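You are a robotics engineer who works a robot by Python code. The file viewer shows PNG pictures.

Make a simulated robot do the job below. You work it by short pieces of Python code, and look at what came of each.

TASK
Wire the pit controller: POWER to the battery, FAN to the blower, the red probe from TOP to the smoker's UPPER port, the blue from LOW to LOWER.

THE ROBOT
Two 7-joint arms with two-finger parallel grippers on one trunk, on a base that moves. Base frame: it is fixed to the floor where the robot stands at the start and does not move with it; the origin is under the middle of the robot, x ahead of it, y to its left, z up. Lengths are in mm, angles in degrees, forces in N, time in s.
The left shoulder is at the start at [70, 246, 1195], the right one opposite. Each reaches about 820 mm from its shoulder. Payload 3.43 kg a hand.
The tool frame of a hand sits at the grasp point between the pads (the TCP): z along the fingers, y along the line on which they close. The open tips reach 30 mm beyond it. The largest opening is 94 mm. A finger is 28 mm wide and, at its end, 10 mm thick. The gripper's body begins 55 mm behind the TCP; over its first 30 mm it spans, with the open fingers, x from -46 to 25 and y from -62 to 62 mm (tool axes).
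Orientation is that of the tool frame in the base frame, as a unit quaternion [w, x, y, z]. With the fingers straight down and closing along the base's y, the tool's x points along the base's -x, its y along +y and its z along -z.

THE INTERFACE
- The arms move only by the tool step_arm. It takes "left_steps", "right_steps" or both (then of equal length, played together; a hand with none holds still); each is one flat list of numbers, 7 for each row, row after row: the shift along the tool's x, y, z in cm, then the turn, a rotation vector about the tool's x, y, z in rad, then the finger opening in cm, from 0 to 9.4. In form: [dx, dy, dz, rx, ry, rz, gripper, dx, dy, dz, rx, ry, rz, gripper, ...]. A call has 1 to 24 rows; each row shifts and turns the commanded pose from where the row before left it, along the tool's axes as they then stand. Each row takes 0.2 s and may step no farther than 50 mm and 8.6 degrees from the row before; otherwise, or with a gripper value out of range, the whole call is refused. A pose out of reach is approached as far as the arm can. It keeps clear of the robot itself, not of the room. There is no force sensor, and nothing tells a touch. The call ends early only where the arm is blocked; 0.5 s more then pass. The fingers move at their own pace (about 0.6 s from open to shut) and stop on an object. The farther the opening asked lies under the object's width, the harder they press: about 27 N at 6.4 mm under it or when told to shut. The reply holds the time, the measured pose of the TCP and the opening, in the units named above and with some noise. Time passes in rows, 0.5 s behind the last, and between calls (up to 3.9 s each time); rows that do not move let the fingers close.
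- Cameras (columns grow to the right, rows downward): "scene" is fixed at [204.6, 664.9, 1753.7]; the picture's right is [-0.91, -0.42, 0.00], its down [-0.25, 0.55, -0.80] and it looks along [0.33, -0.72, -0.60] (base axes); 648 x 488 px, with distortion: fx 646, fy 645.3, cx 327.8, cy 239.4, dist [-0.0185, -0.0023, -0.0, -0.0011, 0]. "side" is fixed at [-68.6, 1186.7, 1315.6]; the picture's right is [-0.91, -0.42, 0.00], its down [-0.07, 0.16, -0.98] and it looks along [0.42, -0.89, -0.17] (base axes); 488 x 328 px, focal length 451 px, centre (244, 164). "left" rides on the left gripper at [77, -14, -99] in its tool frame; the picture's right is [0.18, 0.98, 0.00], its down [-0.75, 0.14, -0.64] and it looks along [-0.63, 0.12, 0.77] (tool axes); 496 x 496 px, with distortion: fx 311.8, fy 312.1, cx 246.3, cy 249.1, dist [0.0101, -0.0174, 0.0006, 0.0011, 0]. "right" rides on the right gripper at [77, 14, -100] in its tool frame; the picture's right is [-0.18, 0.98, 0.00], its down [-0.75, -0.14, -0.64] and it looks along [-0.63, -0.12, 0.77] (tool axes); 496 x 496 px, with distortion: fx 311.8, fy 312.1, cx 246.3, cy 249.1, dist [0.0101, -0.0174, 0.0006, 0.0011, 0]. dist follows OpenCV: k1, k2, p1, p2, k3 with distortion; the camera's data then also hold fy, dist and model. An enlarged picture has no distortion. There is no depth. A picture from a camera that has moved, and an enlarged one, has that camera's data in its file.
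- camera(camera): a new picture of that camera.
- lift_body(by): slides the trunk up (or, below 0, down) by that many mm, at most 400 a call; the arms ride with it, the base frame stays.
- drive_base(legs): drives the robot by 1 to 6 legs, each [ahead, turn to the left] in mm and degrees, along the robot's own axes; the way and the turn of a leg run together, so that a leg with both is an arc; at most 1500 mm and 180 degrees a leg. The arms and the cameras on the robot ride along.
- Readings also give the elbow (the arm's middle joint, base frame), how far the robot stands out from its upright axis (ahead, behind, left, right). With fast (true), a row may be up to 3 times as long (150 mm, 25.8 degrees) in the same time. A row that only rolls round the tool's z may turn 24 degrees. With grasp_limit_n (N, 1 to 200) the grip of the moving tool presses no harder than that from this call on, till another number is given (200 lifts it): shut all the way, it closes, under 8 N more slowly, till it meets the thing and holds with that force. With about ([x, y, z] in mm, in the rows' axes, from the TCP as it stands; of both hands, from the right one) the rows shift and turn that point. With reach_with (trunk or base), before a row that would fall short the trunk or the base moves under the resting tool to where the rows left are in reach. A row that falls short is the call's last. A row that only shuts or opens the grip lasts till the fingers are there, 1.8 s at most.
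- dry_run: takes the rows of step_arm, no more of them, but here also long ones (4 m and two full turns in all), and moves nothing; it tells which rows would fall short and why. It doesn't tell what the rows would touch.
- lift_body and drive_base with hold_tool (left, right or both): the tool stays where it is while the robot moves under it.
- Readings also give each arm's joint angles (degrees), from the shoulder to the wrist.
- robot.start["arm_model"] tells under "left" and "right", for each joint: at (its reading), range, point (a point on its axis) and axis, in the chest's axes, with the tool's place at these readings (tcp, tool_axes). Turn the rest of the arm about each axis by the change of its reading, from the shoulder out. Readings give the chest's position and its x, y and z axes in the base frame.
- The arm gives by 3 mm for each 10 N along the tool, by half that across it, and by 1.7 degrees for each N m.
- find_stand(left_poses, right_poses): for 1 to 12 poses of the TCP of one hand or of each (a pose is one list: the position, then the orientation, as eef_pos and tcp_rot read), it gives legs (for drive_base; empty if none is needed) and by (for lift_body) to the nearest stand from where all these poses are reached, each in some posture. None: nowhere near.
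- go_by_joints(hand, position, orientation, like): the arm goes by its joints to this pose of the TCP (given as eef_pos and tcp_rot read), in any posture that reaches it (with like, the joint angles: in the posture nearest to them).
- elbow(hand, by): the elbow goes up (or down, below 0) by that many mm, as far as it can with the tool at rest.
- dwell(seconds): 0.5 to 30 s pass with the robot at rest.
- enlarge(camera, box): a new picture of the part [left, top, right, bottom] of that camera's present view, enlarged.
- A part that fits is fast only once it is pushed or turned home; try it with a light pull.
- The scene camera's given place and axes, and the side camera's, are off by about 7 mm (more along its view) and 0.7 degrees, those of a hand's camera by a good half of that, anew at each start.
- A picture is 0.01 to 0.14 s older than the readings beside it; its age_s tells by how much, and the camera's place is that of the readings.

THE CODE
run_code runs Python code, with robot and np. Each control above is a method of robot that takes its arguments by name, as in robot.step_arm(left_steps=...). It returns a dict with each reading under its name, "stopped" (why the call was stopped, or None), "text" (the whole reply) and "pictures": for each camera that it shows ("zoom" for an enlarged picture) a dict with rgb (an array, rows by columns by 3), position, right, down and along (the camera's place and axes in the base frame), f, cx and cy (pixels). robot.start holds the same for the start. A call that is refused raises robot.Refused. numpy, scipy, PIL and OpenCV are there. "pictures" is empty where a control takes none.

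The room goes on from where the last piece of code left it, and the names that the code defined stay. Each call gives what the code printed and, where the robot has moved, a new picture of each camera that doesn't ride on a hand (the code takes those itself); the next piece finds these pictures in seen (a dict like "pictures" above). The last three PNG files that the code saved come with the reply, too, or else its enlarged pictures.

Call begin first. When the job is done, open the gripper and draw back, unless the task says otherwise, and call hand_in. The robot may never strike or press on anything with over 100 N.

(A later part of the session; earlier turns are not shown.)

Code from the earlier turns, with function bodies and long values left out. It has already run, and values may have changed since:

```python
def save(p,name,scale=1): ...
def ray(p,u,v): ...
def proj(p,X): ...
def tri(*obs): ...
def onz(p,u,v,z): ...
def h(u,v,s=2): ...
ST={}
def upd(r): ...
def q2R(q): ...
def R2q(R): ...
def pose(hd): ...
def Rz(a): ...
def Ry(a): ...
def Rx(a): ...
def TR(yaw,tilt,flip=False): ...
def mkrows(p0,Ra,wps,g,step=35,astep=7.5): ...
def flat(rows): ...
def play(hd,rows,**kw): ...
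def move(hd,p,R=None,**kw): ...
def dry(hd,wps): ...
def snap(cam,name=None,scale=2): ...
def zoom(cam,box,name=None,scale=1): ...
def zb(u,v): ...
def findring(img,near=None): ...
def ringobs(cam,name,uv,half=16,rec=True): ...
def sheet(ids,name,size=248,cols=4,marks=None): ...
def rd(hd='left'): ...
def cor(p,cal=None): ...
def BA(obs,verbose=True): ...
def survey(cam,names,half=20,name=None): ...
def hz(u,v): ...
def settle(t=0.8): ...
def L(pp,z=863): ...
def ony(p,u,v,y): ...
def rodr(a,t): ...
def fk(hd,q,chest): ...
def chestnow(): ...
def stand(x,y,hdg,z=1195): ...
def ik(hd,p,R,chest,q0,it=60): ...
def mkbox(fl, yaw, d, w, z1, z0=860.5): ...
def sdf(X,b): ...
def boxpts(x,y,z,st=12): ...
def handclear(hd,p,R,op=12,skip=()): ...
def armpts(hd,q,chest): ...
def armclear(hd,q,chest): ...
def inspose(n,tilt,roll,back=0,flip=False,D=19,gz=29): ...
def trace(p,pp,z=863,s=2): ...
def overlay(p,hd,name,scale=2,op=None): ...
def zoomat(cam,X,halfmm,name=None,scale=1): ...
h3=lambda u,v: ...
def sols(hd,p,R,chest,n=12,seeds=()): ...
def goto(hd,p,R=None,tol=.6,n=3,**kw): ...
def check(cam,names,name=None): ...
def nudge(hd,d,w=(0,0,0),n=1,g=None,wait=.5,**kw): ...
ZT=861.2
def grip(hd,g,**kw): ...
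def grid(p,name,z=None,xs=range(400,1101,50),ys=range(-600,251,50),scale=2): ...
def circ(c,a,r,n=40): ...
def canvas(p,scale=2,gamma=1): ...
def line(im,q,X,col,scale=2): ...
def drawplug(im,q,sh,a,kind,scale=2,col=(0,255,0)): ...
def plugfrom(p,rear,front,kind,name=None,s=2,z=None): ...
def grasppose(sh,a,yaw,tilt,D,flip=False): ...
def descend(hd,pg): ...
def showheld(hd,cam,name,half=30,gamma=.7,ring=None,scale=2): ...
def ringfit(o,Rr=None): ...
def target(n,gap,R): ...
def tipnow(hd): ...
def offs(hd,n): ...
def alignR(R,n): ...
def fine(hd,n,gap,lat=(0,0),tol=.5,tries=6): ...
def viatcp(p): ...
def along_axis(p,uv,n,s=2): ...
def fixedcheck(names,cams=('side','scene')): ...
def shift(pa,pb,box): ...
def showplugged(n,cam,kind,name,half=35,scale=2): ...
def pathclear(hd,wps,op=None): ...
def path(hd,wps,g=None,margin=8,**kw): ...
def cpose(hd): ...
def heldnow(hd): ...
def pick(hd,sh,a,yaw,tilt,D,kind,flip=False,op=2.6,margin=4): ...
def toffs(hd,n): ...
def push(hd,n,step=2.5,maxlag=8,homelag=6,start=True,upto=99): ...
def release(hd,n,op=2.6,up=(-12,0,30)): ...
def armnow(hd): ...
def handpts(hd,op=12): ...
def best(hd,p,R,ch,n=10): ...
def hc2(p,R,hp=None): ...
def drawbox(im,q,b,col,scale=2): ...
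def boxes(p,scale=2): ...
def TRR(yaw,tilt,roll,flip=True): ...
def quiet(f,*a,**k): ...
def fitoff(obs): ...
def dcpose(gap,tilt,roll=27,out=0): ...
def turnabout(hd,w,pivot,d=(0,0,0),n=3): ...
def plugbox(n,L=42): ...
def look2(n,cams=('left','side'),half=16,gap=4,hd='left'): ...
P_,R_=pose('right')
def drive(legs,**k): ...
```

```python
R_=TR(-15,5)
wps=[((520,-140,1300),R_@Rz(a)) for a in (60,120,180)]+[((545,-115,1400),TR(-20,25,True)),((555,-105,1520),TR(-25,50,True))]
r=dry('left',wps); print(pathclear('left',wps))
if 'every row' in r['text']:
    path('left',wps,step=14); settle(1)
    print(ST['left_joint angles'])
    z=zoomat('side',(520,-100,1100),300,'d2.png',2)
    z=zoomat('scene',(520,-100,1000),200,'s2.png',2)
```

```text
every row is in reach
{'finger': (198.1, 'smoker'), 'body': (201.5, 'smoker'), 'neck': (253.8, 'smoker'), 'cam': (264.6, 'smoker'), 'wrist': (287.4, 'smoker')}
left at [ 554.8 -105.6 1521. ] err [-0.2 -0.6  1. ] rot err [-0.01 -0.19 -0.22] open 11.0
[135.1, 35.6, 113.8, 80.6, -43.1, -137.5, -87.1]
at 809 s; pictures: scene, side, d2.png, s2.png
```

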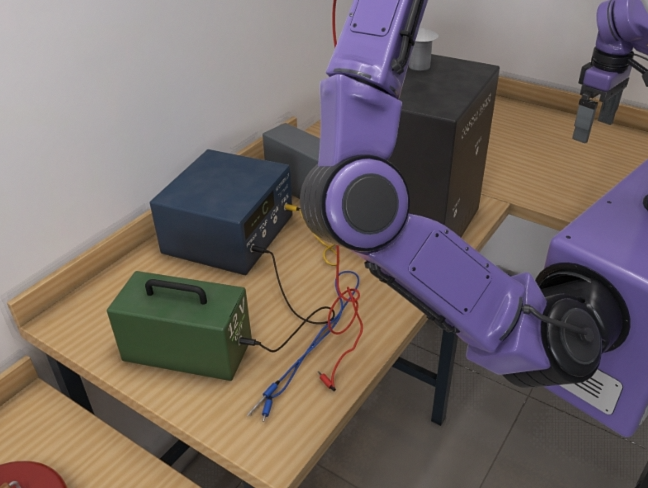

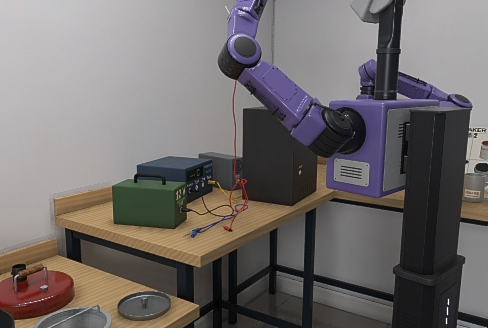

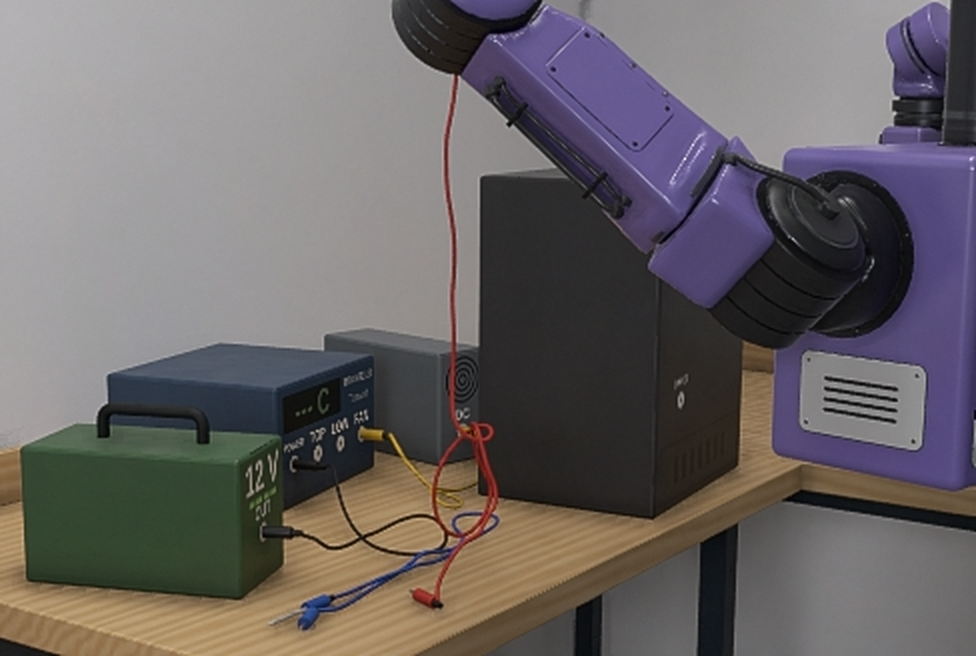

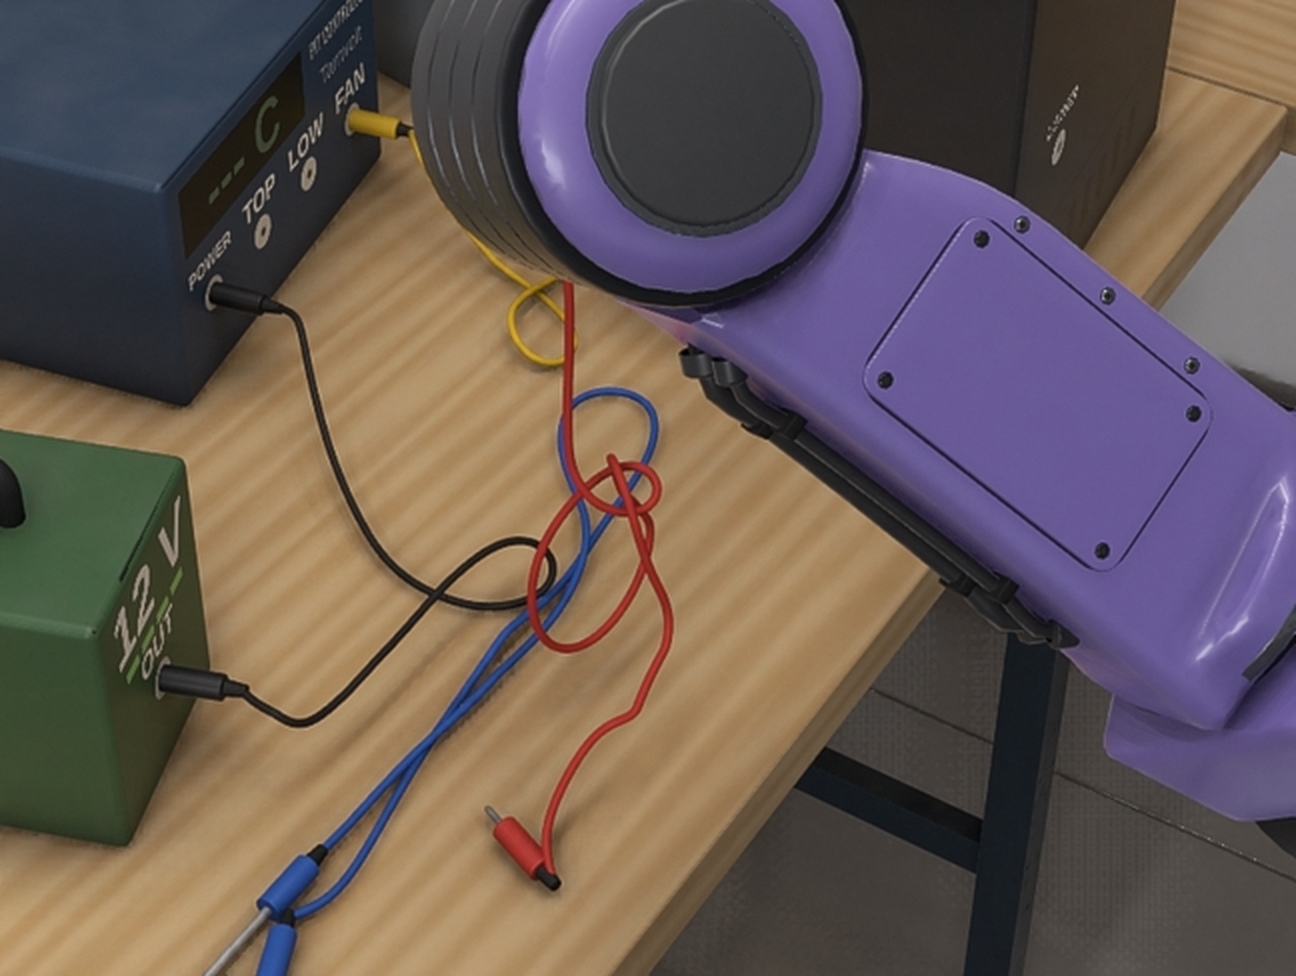

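```python
wps=[((545,-90,1640),TR(-28,75,True)),((540,-85,1760),TR(-28,95,True))]
r=dry('left',wps)
if 'every row' in r['text']:
    path('left',wps,step=12); settle(2)
    print(ST['left_joint angles'])
    z=zoomat('side',(540,-85,1080),230,'d2.png',2)
    z=zoomat('scene',(540,-85,1080),200,'s2.png',2)
```

```text
every row is in reach
left at [ 540.4  -84.2 1760.1] err [0.4 0.8 0.1] rot err [-0.01 -0.01 -0.11] open 11.0
[146.5, 24.2, 121.5, 55.5, -91.3, -92.7, -128.6]
at 819 s; pictures: scene, side, d2.png, s2.png
```

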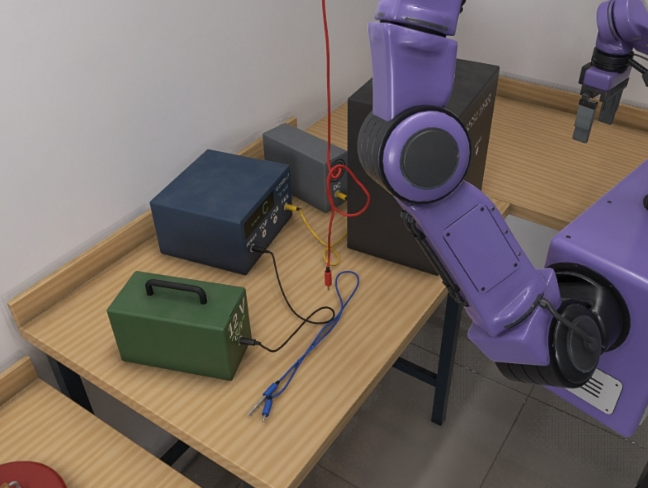

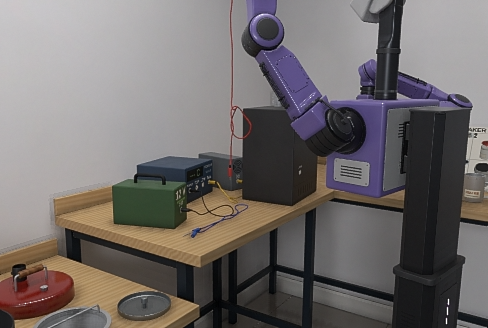

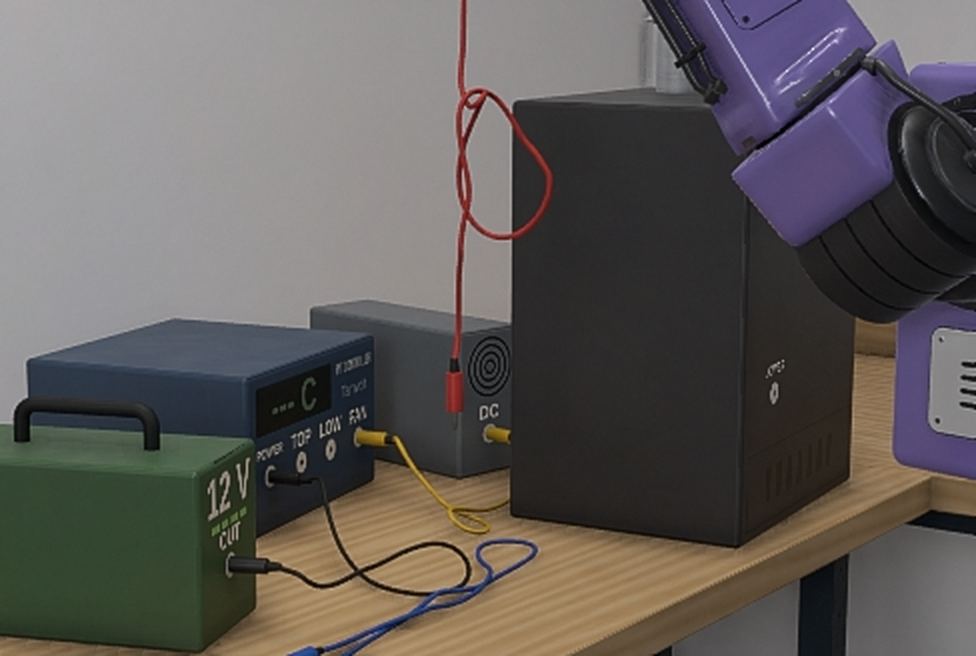

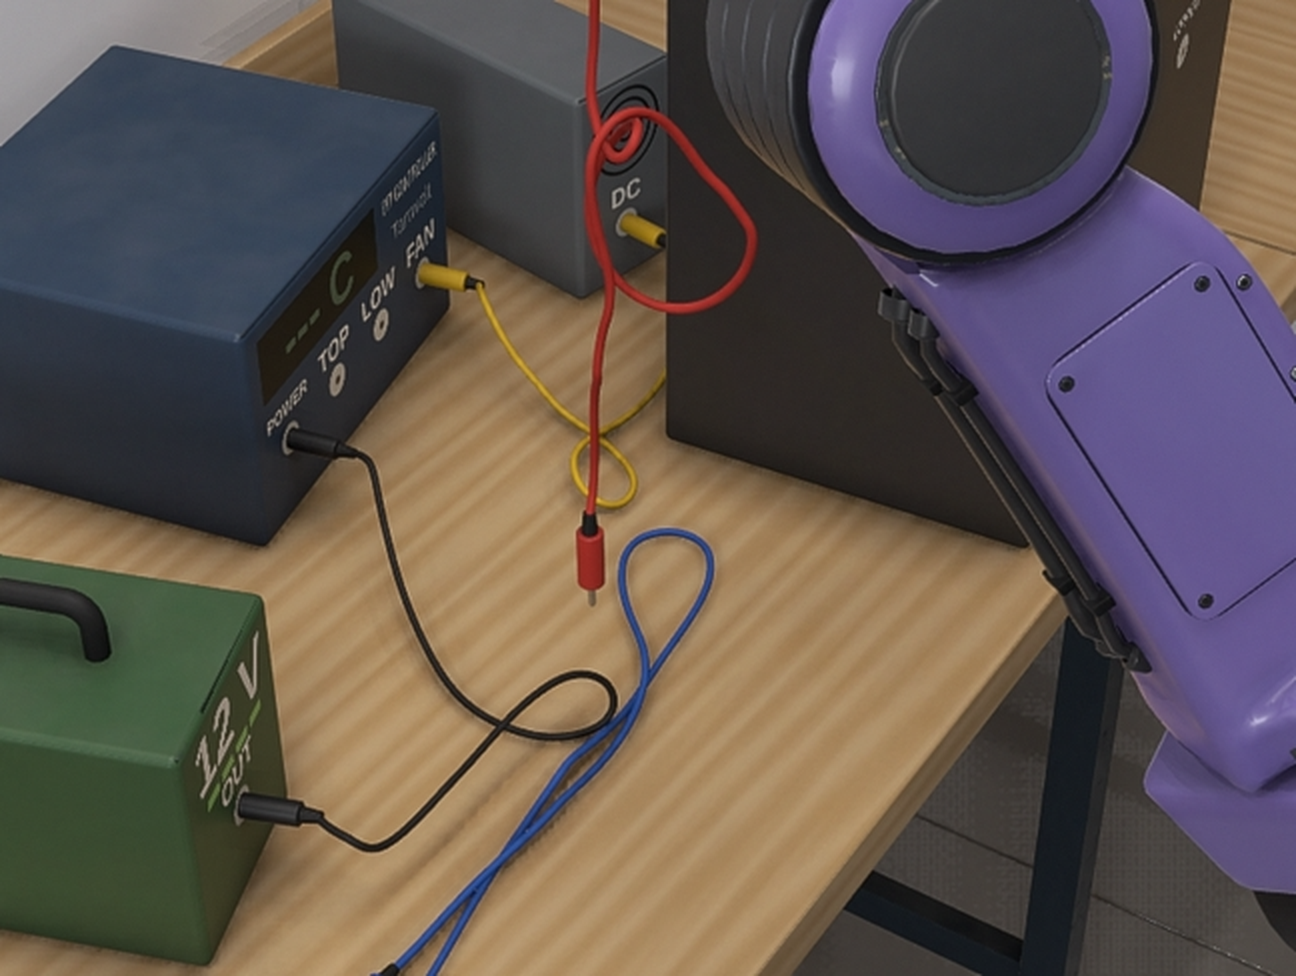

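```python
X,e=tri((cor(snap('scene')),334,172),(cor(snap('side')),235,110)); print(X,e)
z=zoomat('side',X+[0,0,-25],55,'d2.png',2)
z=zoomat('scene',X+[0,0,-25],55,'s2.png',2)
```

```text
[ 561.04 -104.9  1232.04] [1.81 1.81]
at 819 s; pictures: d2.png, s2.png
```

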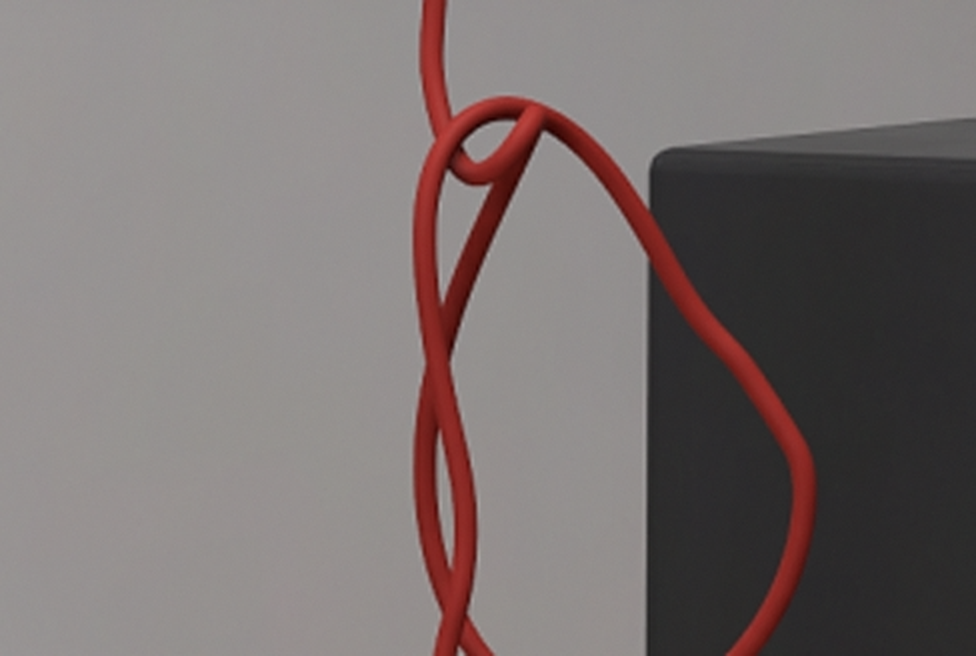

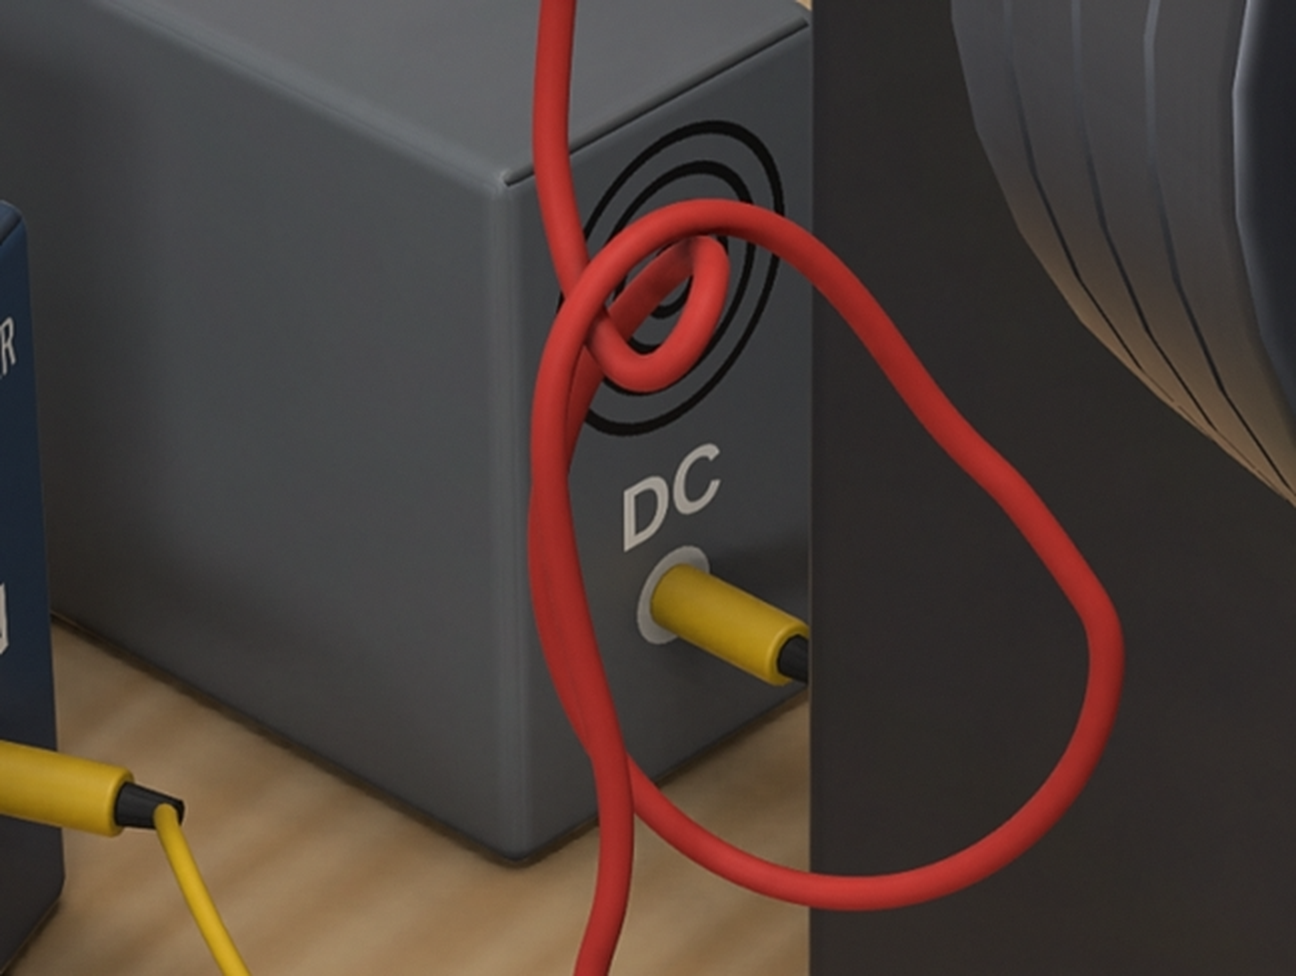

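```python
X,e=tri((cor(snap('scene')),328,289),(cor(snap('side')),230,182)); print('tip',X,e,pose('left')[0])
off=X-pose('left')[0]
Rh=TR(-32,85,True)
pt=np.array([732,-278,ZT+2])-off
wps=[(pt+[-90,80,115],TR(-30,92,True)),(pt+[0,0,45],Rh)]
print(pt); r=dry('left',wps)
if 'every row' in r['text']:
    path('left',wps,step=9); settle(4)
    print(ST['left_joint angles'])
    z=zoomat('side',(720,-275,980),150,'d2.png',2)
    z=zoomat('scene',(720,-275,950),150,'s2.png',2)
```

```text
tip [572.5  -97.26 996.06] [0.08 0.08] [ 540.3  -84.3 1759.9]
[ 699.8  -265.04 1627.04]
left hand would fall short: row 2 (row 2: the arm is stretched; short by 79.0 mm and 4.0 degrees; the last pose is in reach with the trunk moved by 50.0 mm; with reach_with the robot looks for a place from which the rows are in reach)
at 819 s; pictures: scene, side
```

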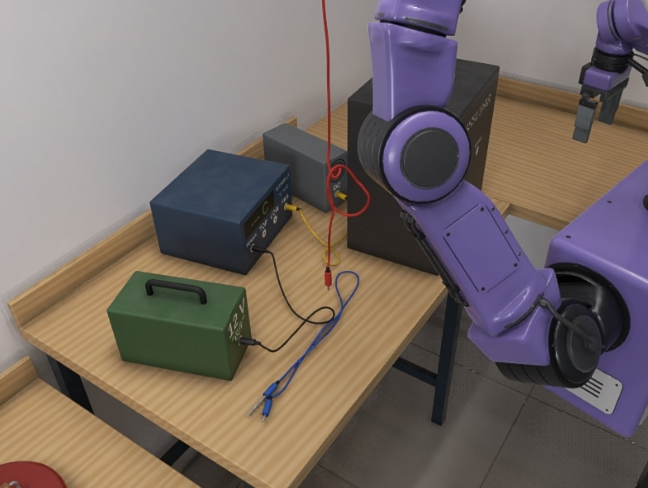

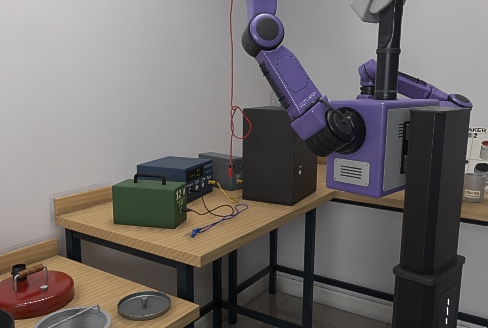

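```python
drive([[60,0]],hold_tool='left')
Rh=TR(-34,95,True)
wps=[(pt+[-90,80,115],TR(-30,95,True)),(pt+[0,0,45],Rh)]
r=dry('left',wps)
if 'every row' in r['text']:
    path('left',wps,step=9); settle(4)
    print(ST['left_joint angles'],pose('right')[0])
    z=zoomat('side',(720,-275,980),150,'d2.png',2)
    z=zoomat('scene',(720,-275,950),150,'s2.png',2)
```

```text
drive None [110.8, -141.7, -21.1] [ 538.4  -83.9 1760.7]
every row is in reach
left at [ 701.1 -263.9 1671.7] err [ 1.3   1.14 -0.34] rot err [-0.   -0.    0.08] open 11.0
[133.3, 15.8, 111.2, 53.1, -103.1, -66.5, -128.7] [ 275.9 -597.2 1170.3]
at 833 s; pictures: scene, side, d2.png, s2.png
```

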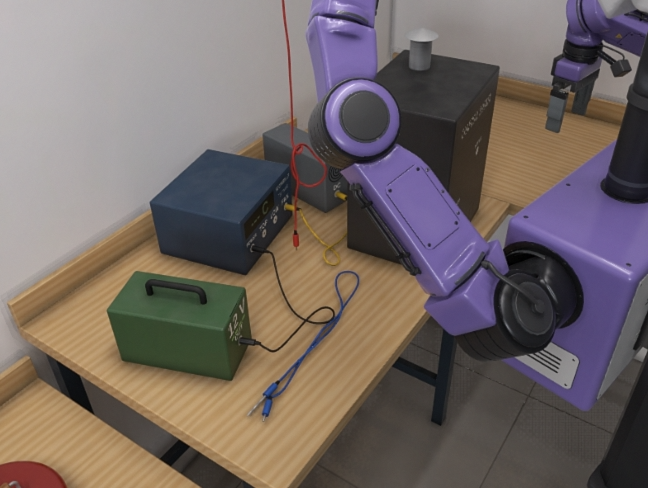

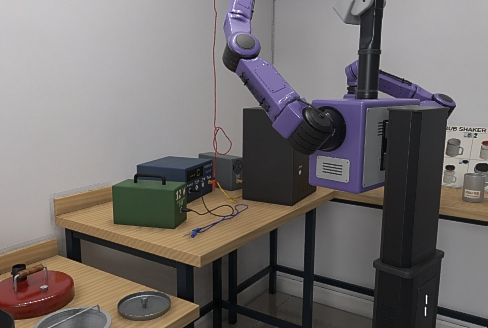

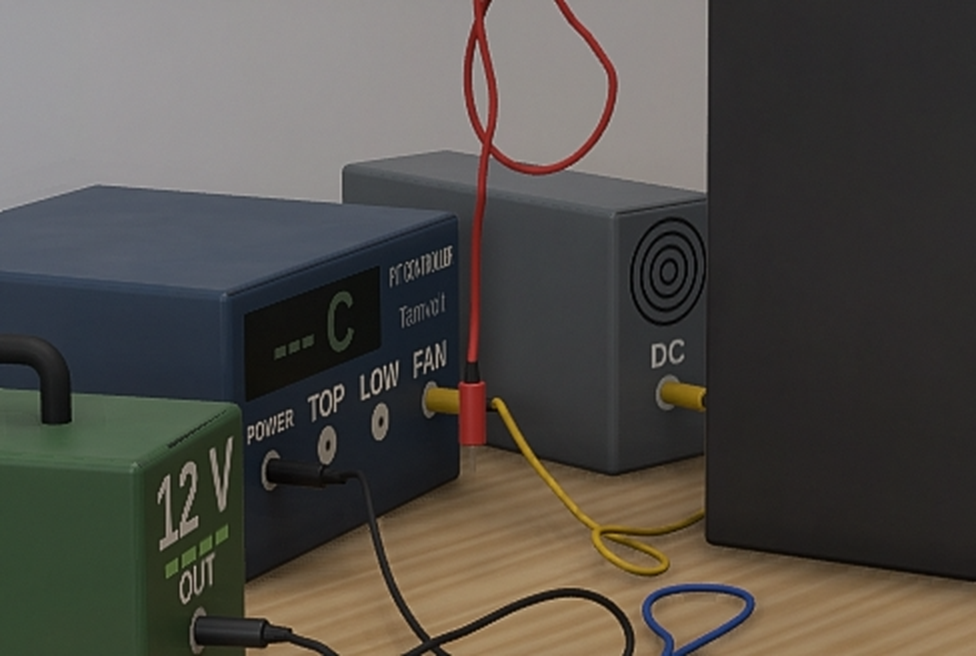

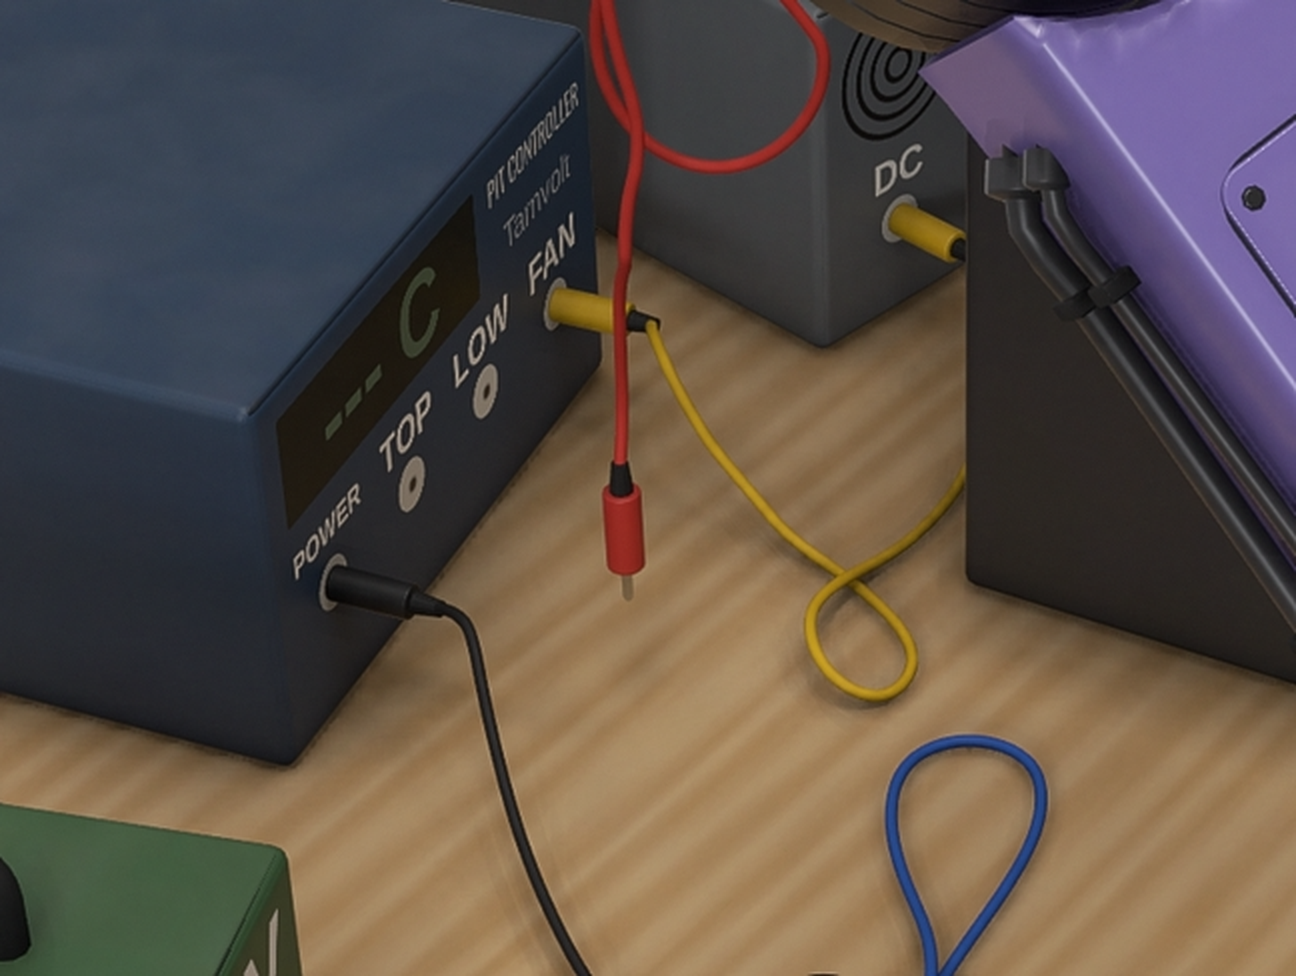

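```python
P0=pose('left')[0]
wps=[(P0+[0,0,-45],Rh),(P0+[-60,5,-50],Rh),(P0+[-130,12,-68],TR(-34,90,True))]
r=dry('left',wps); path('left',wps[:1],step=7); settle(.5); path('left',wps[1:],step=8); settle(.8)
z=zoomat('scene',(700,-275,900),110,'s1.png',2)
wps=[(P0+[-195,20,-106],TR(-34,80,True)),(P0+[-215,28,-150],TR(-34,72,True))]
r=dry('left',wps); path('left',wps,step=8); settle(.8); print(ST['left_joint angles'])
z=zoomat('side',(650,-275,950),170,'d2.png',2)
z=zoomat('scene',(670,-275,900),130,'s2.png',2)
```

```text
every row is in reach
left at [ 700.4 -265.  1626.8] err [-0.6 -1.   0.1] rot err [-0.1  -0.05  0.18] open 11.0
left at [ 571.6 -250.8 1603.5] err [ 0.6  1.2 -0.2] rot err [ 0.01 -0.26  0.05] open 11.0
every row is in reach
left at [ 486.3 -237.9 1522.2] err [ 0.3 -1.9  0.5] rot err [ 0.34  0.19 -0.02] open 11.0
[143.7, 30.8, 108.8, 100.7, -62.6, -110.0, -82.3]
at 846 s; pictures: scene, side, s1.png, d2.png, s2.png
```

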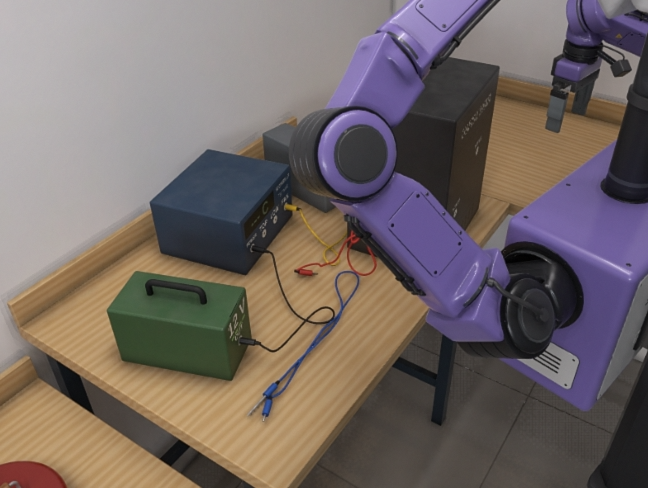

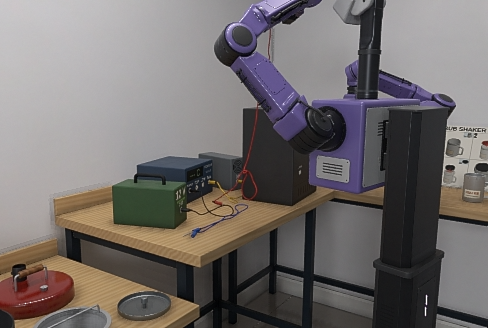

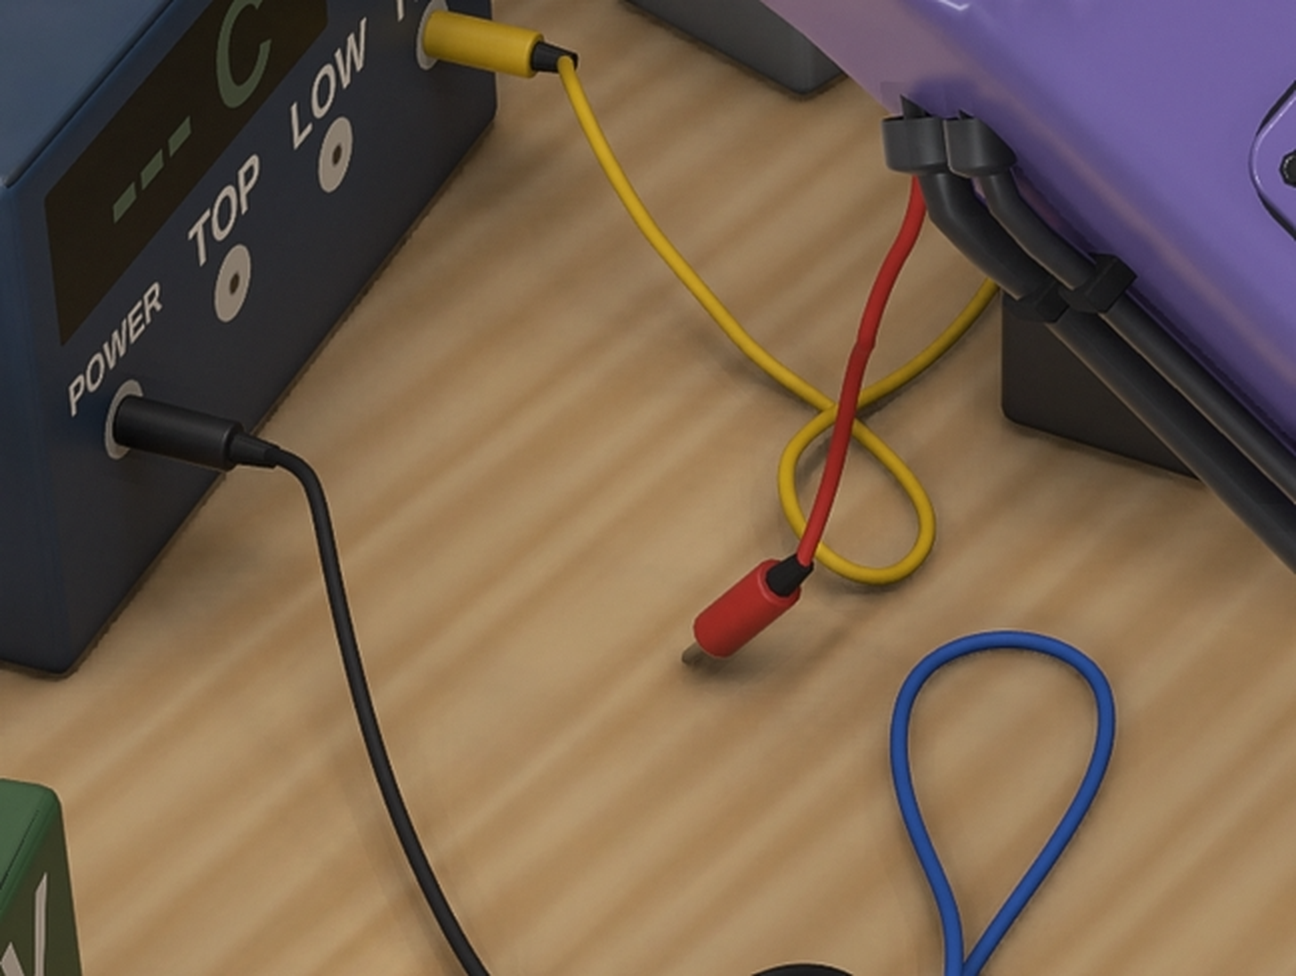

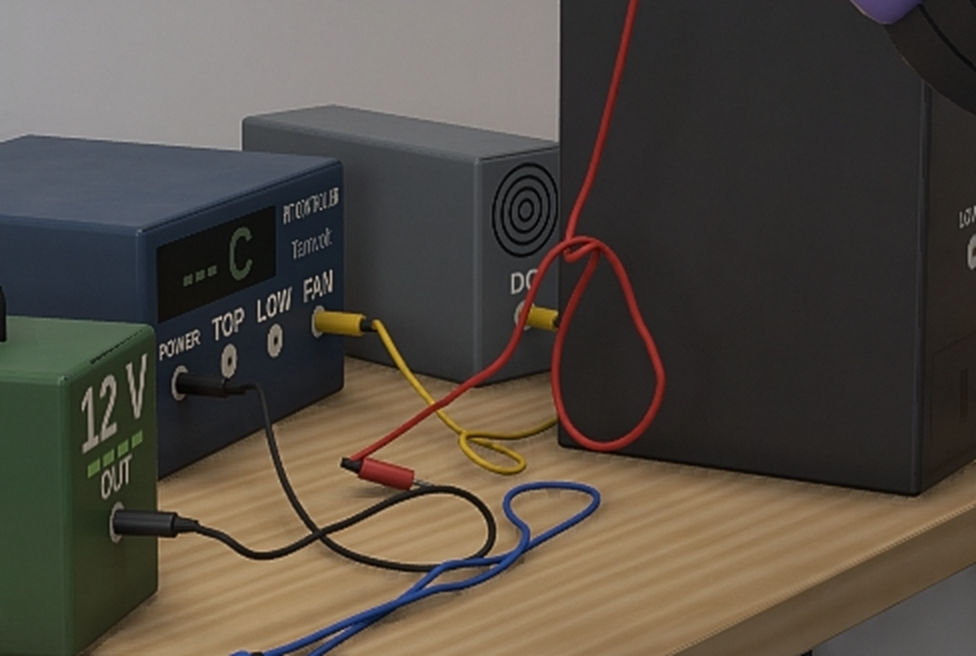

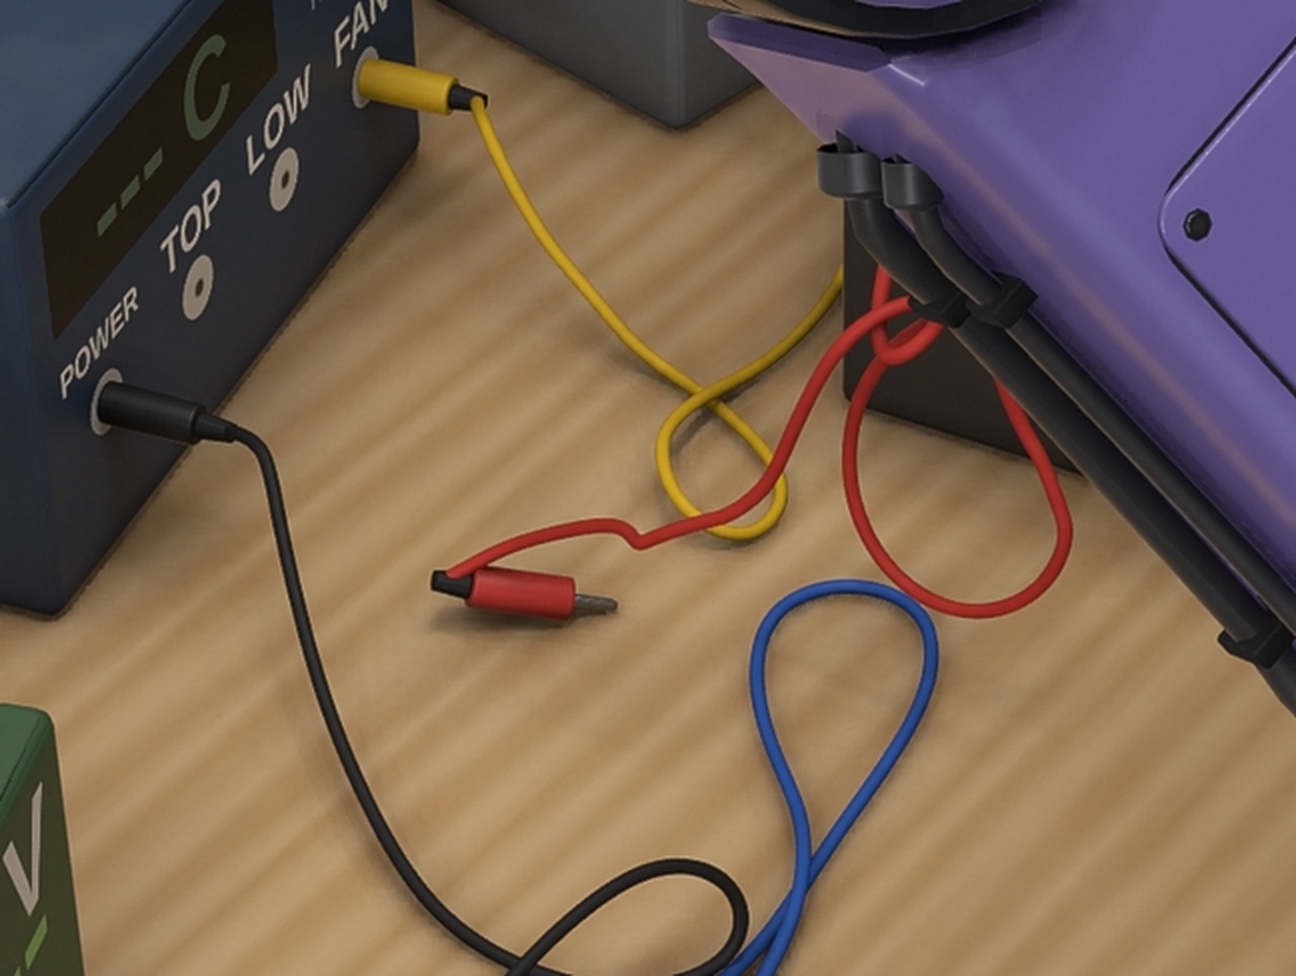

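```python
wps=[((470,-225,1500),TR(-34,68,True))]
r=dry('left',wps); path('left',wps,step=8)
drive([[-110,0]]); settle(.5)
z=zoomat('scene',(650,-255,900),130,'s1.png',2)
P_=pose('left')[0]
wps=[(P_+[0,-15,-90],TR(-34,55,True))]
r=dry('left',wps); path('left',wps,step=10)
drive([[-110,0]]); settle(.5)
z=zoomat('side',(600,-255,950),170,'d2.png',2)
z=zoomat('scene',(650,-255,900),130,'s2.png',2)
```

```text
every row is in reach
left at [ 470.4 -224.1 1501.1] err [0.4 0.9 1.1] rot err [-0.22 -0.04  0.21] open 11.0
drive None [5.7, -102.0, -20.8] [ 364.1 -185.6 1500.5]
every row is in reach
left at [ 365.3 -199.1 1410.9] err [0.8 1.7 0.5] rot err [ 0.19 -0.17  0.33] open 11.0
drive None [-99.0, -60.3, -21.1] [ 260.7 -159.  1411.2]
at 855 s; pictures: scene, side, s1.png, d2.png, s2.png
```

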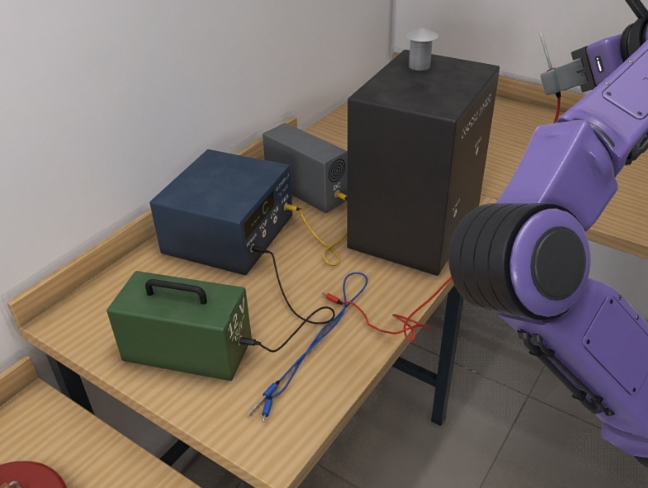

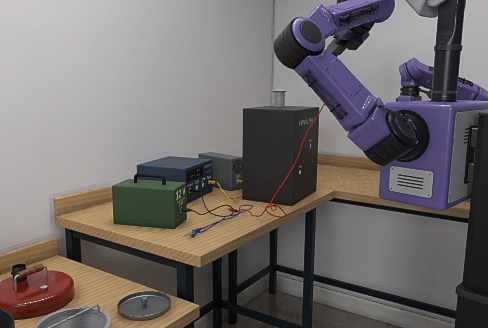

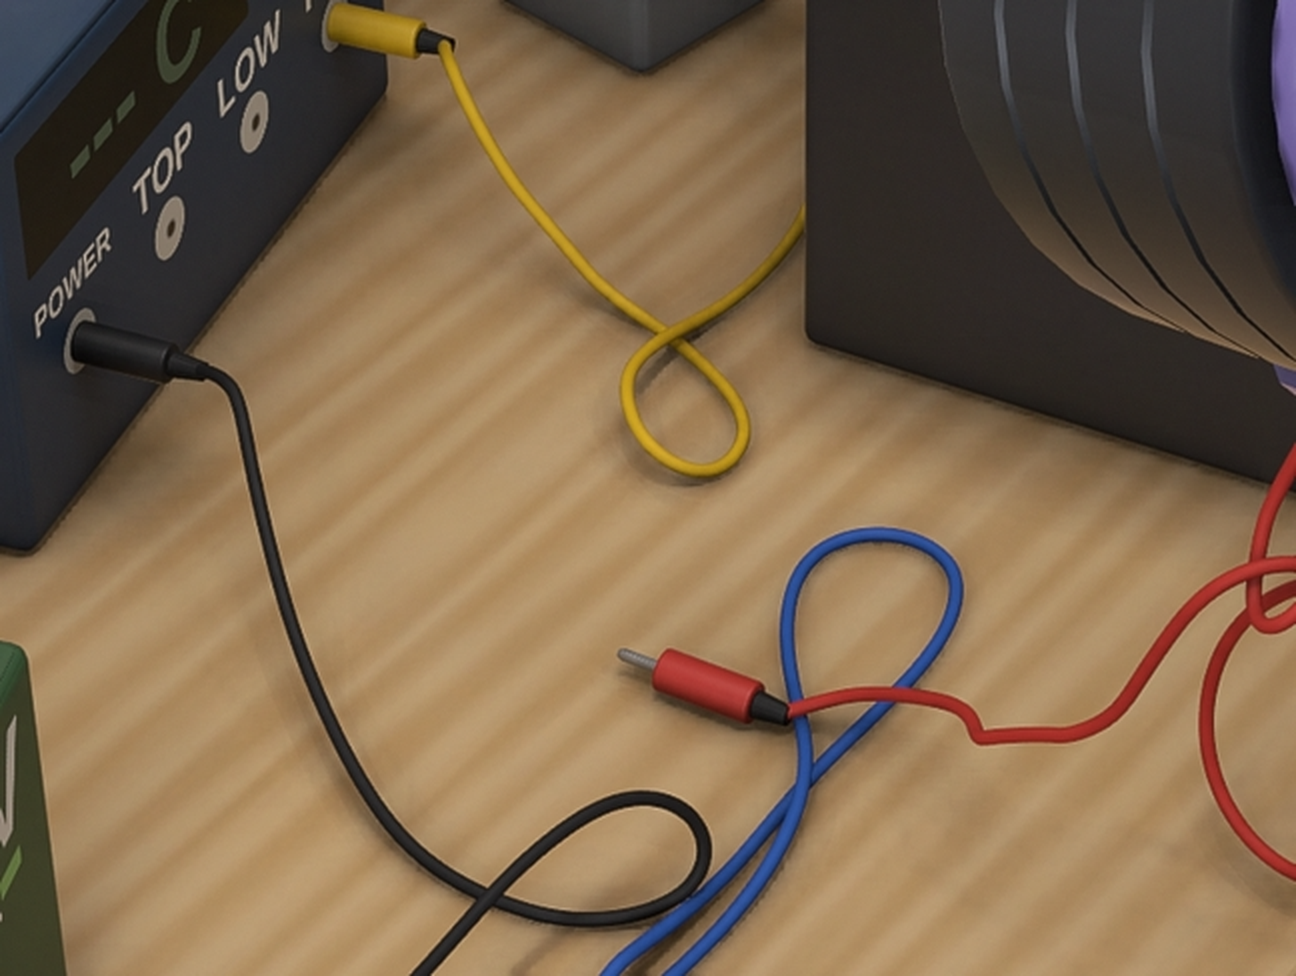

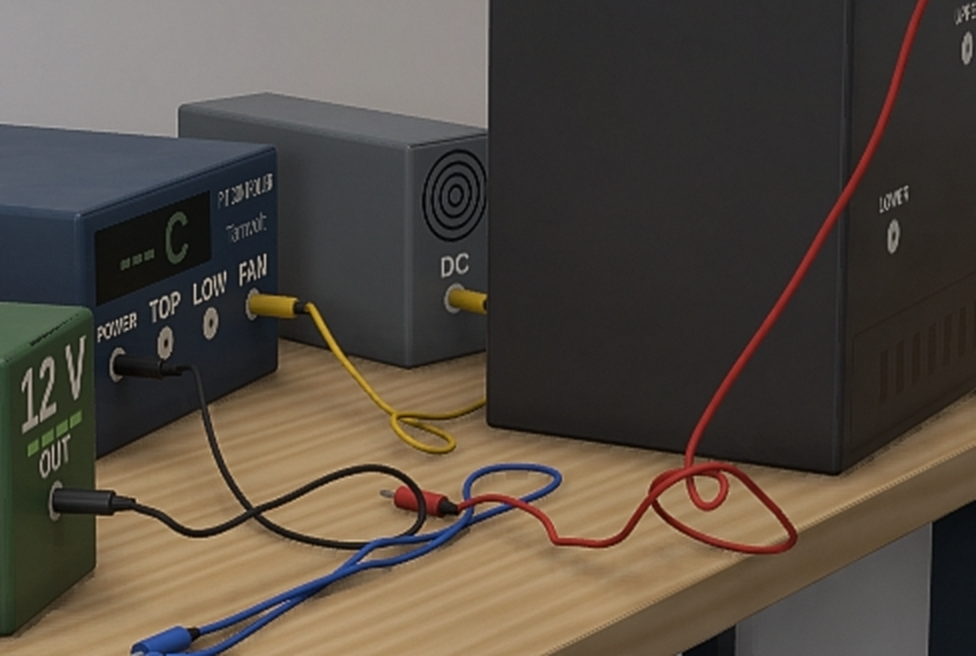

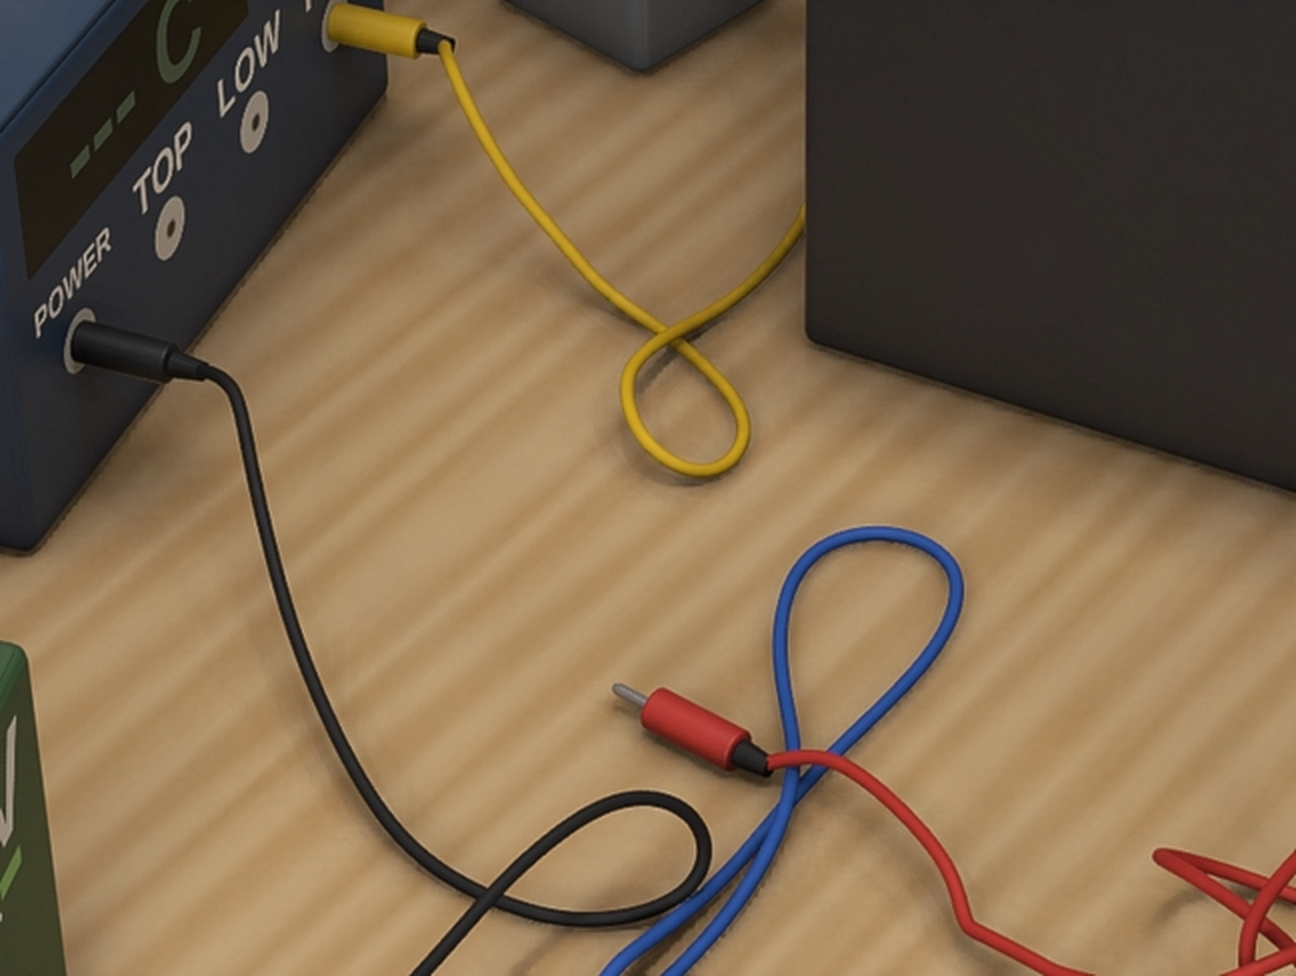

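```python
drive([[200,0]])
wps=[((520,-140,1400),TR(-30,45,True))]
r=dry('left',wps); path('left',wps,step=10); settle(.8)
z=zoomat('side',(540,-150,950),170,'d2.png',2)
z=zoomat('scene',(560,-150,900),150,'s2.png',2)
snap('left','l.png');
```

```text
drive None [83.6, -130.4, -20.9] [ 443.9 -230.2 1413.2]
every row is in reach
left at [ 524.5 -140.3 1397.7] err [ 4.5 -0.3 -2.3] rot err [-0.13 -0.02 -0.28] open 11.0
at 861 s; pictures: scene, side, d2.png, s2.png, l.png
```

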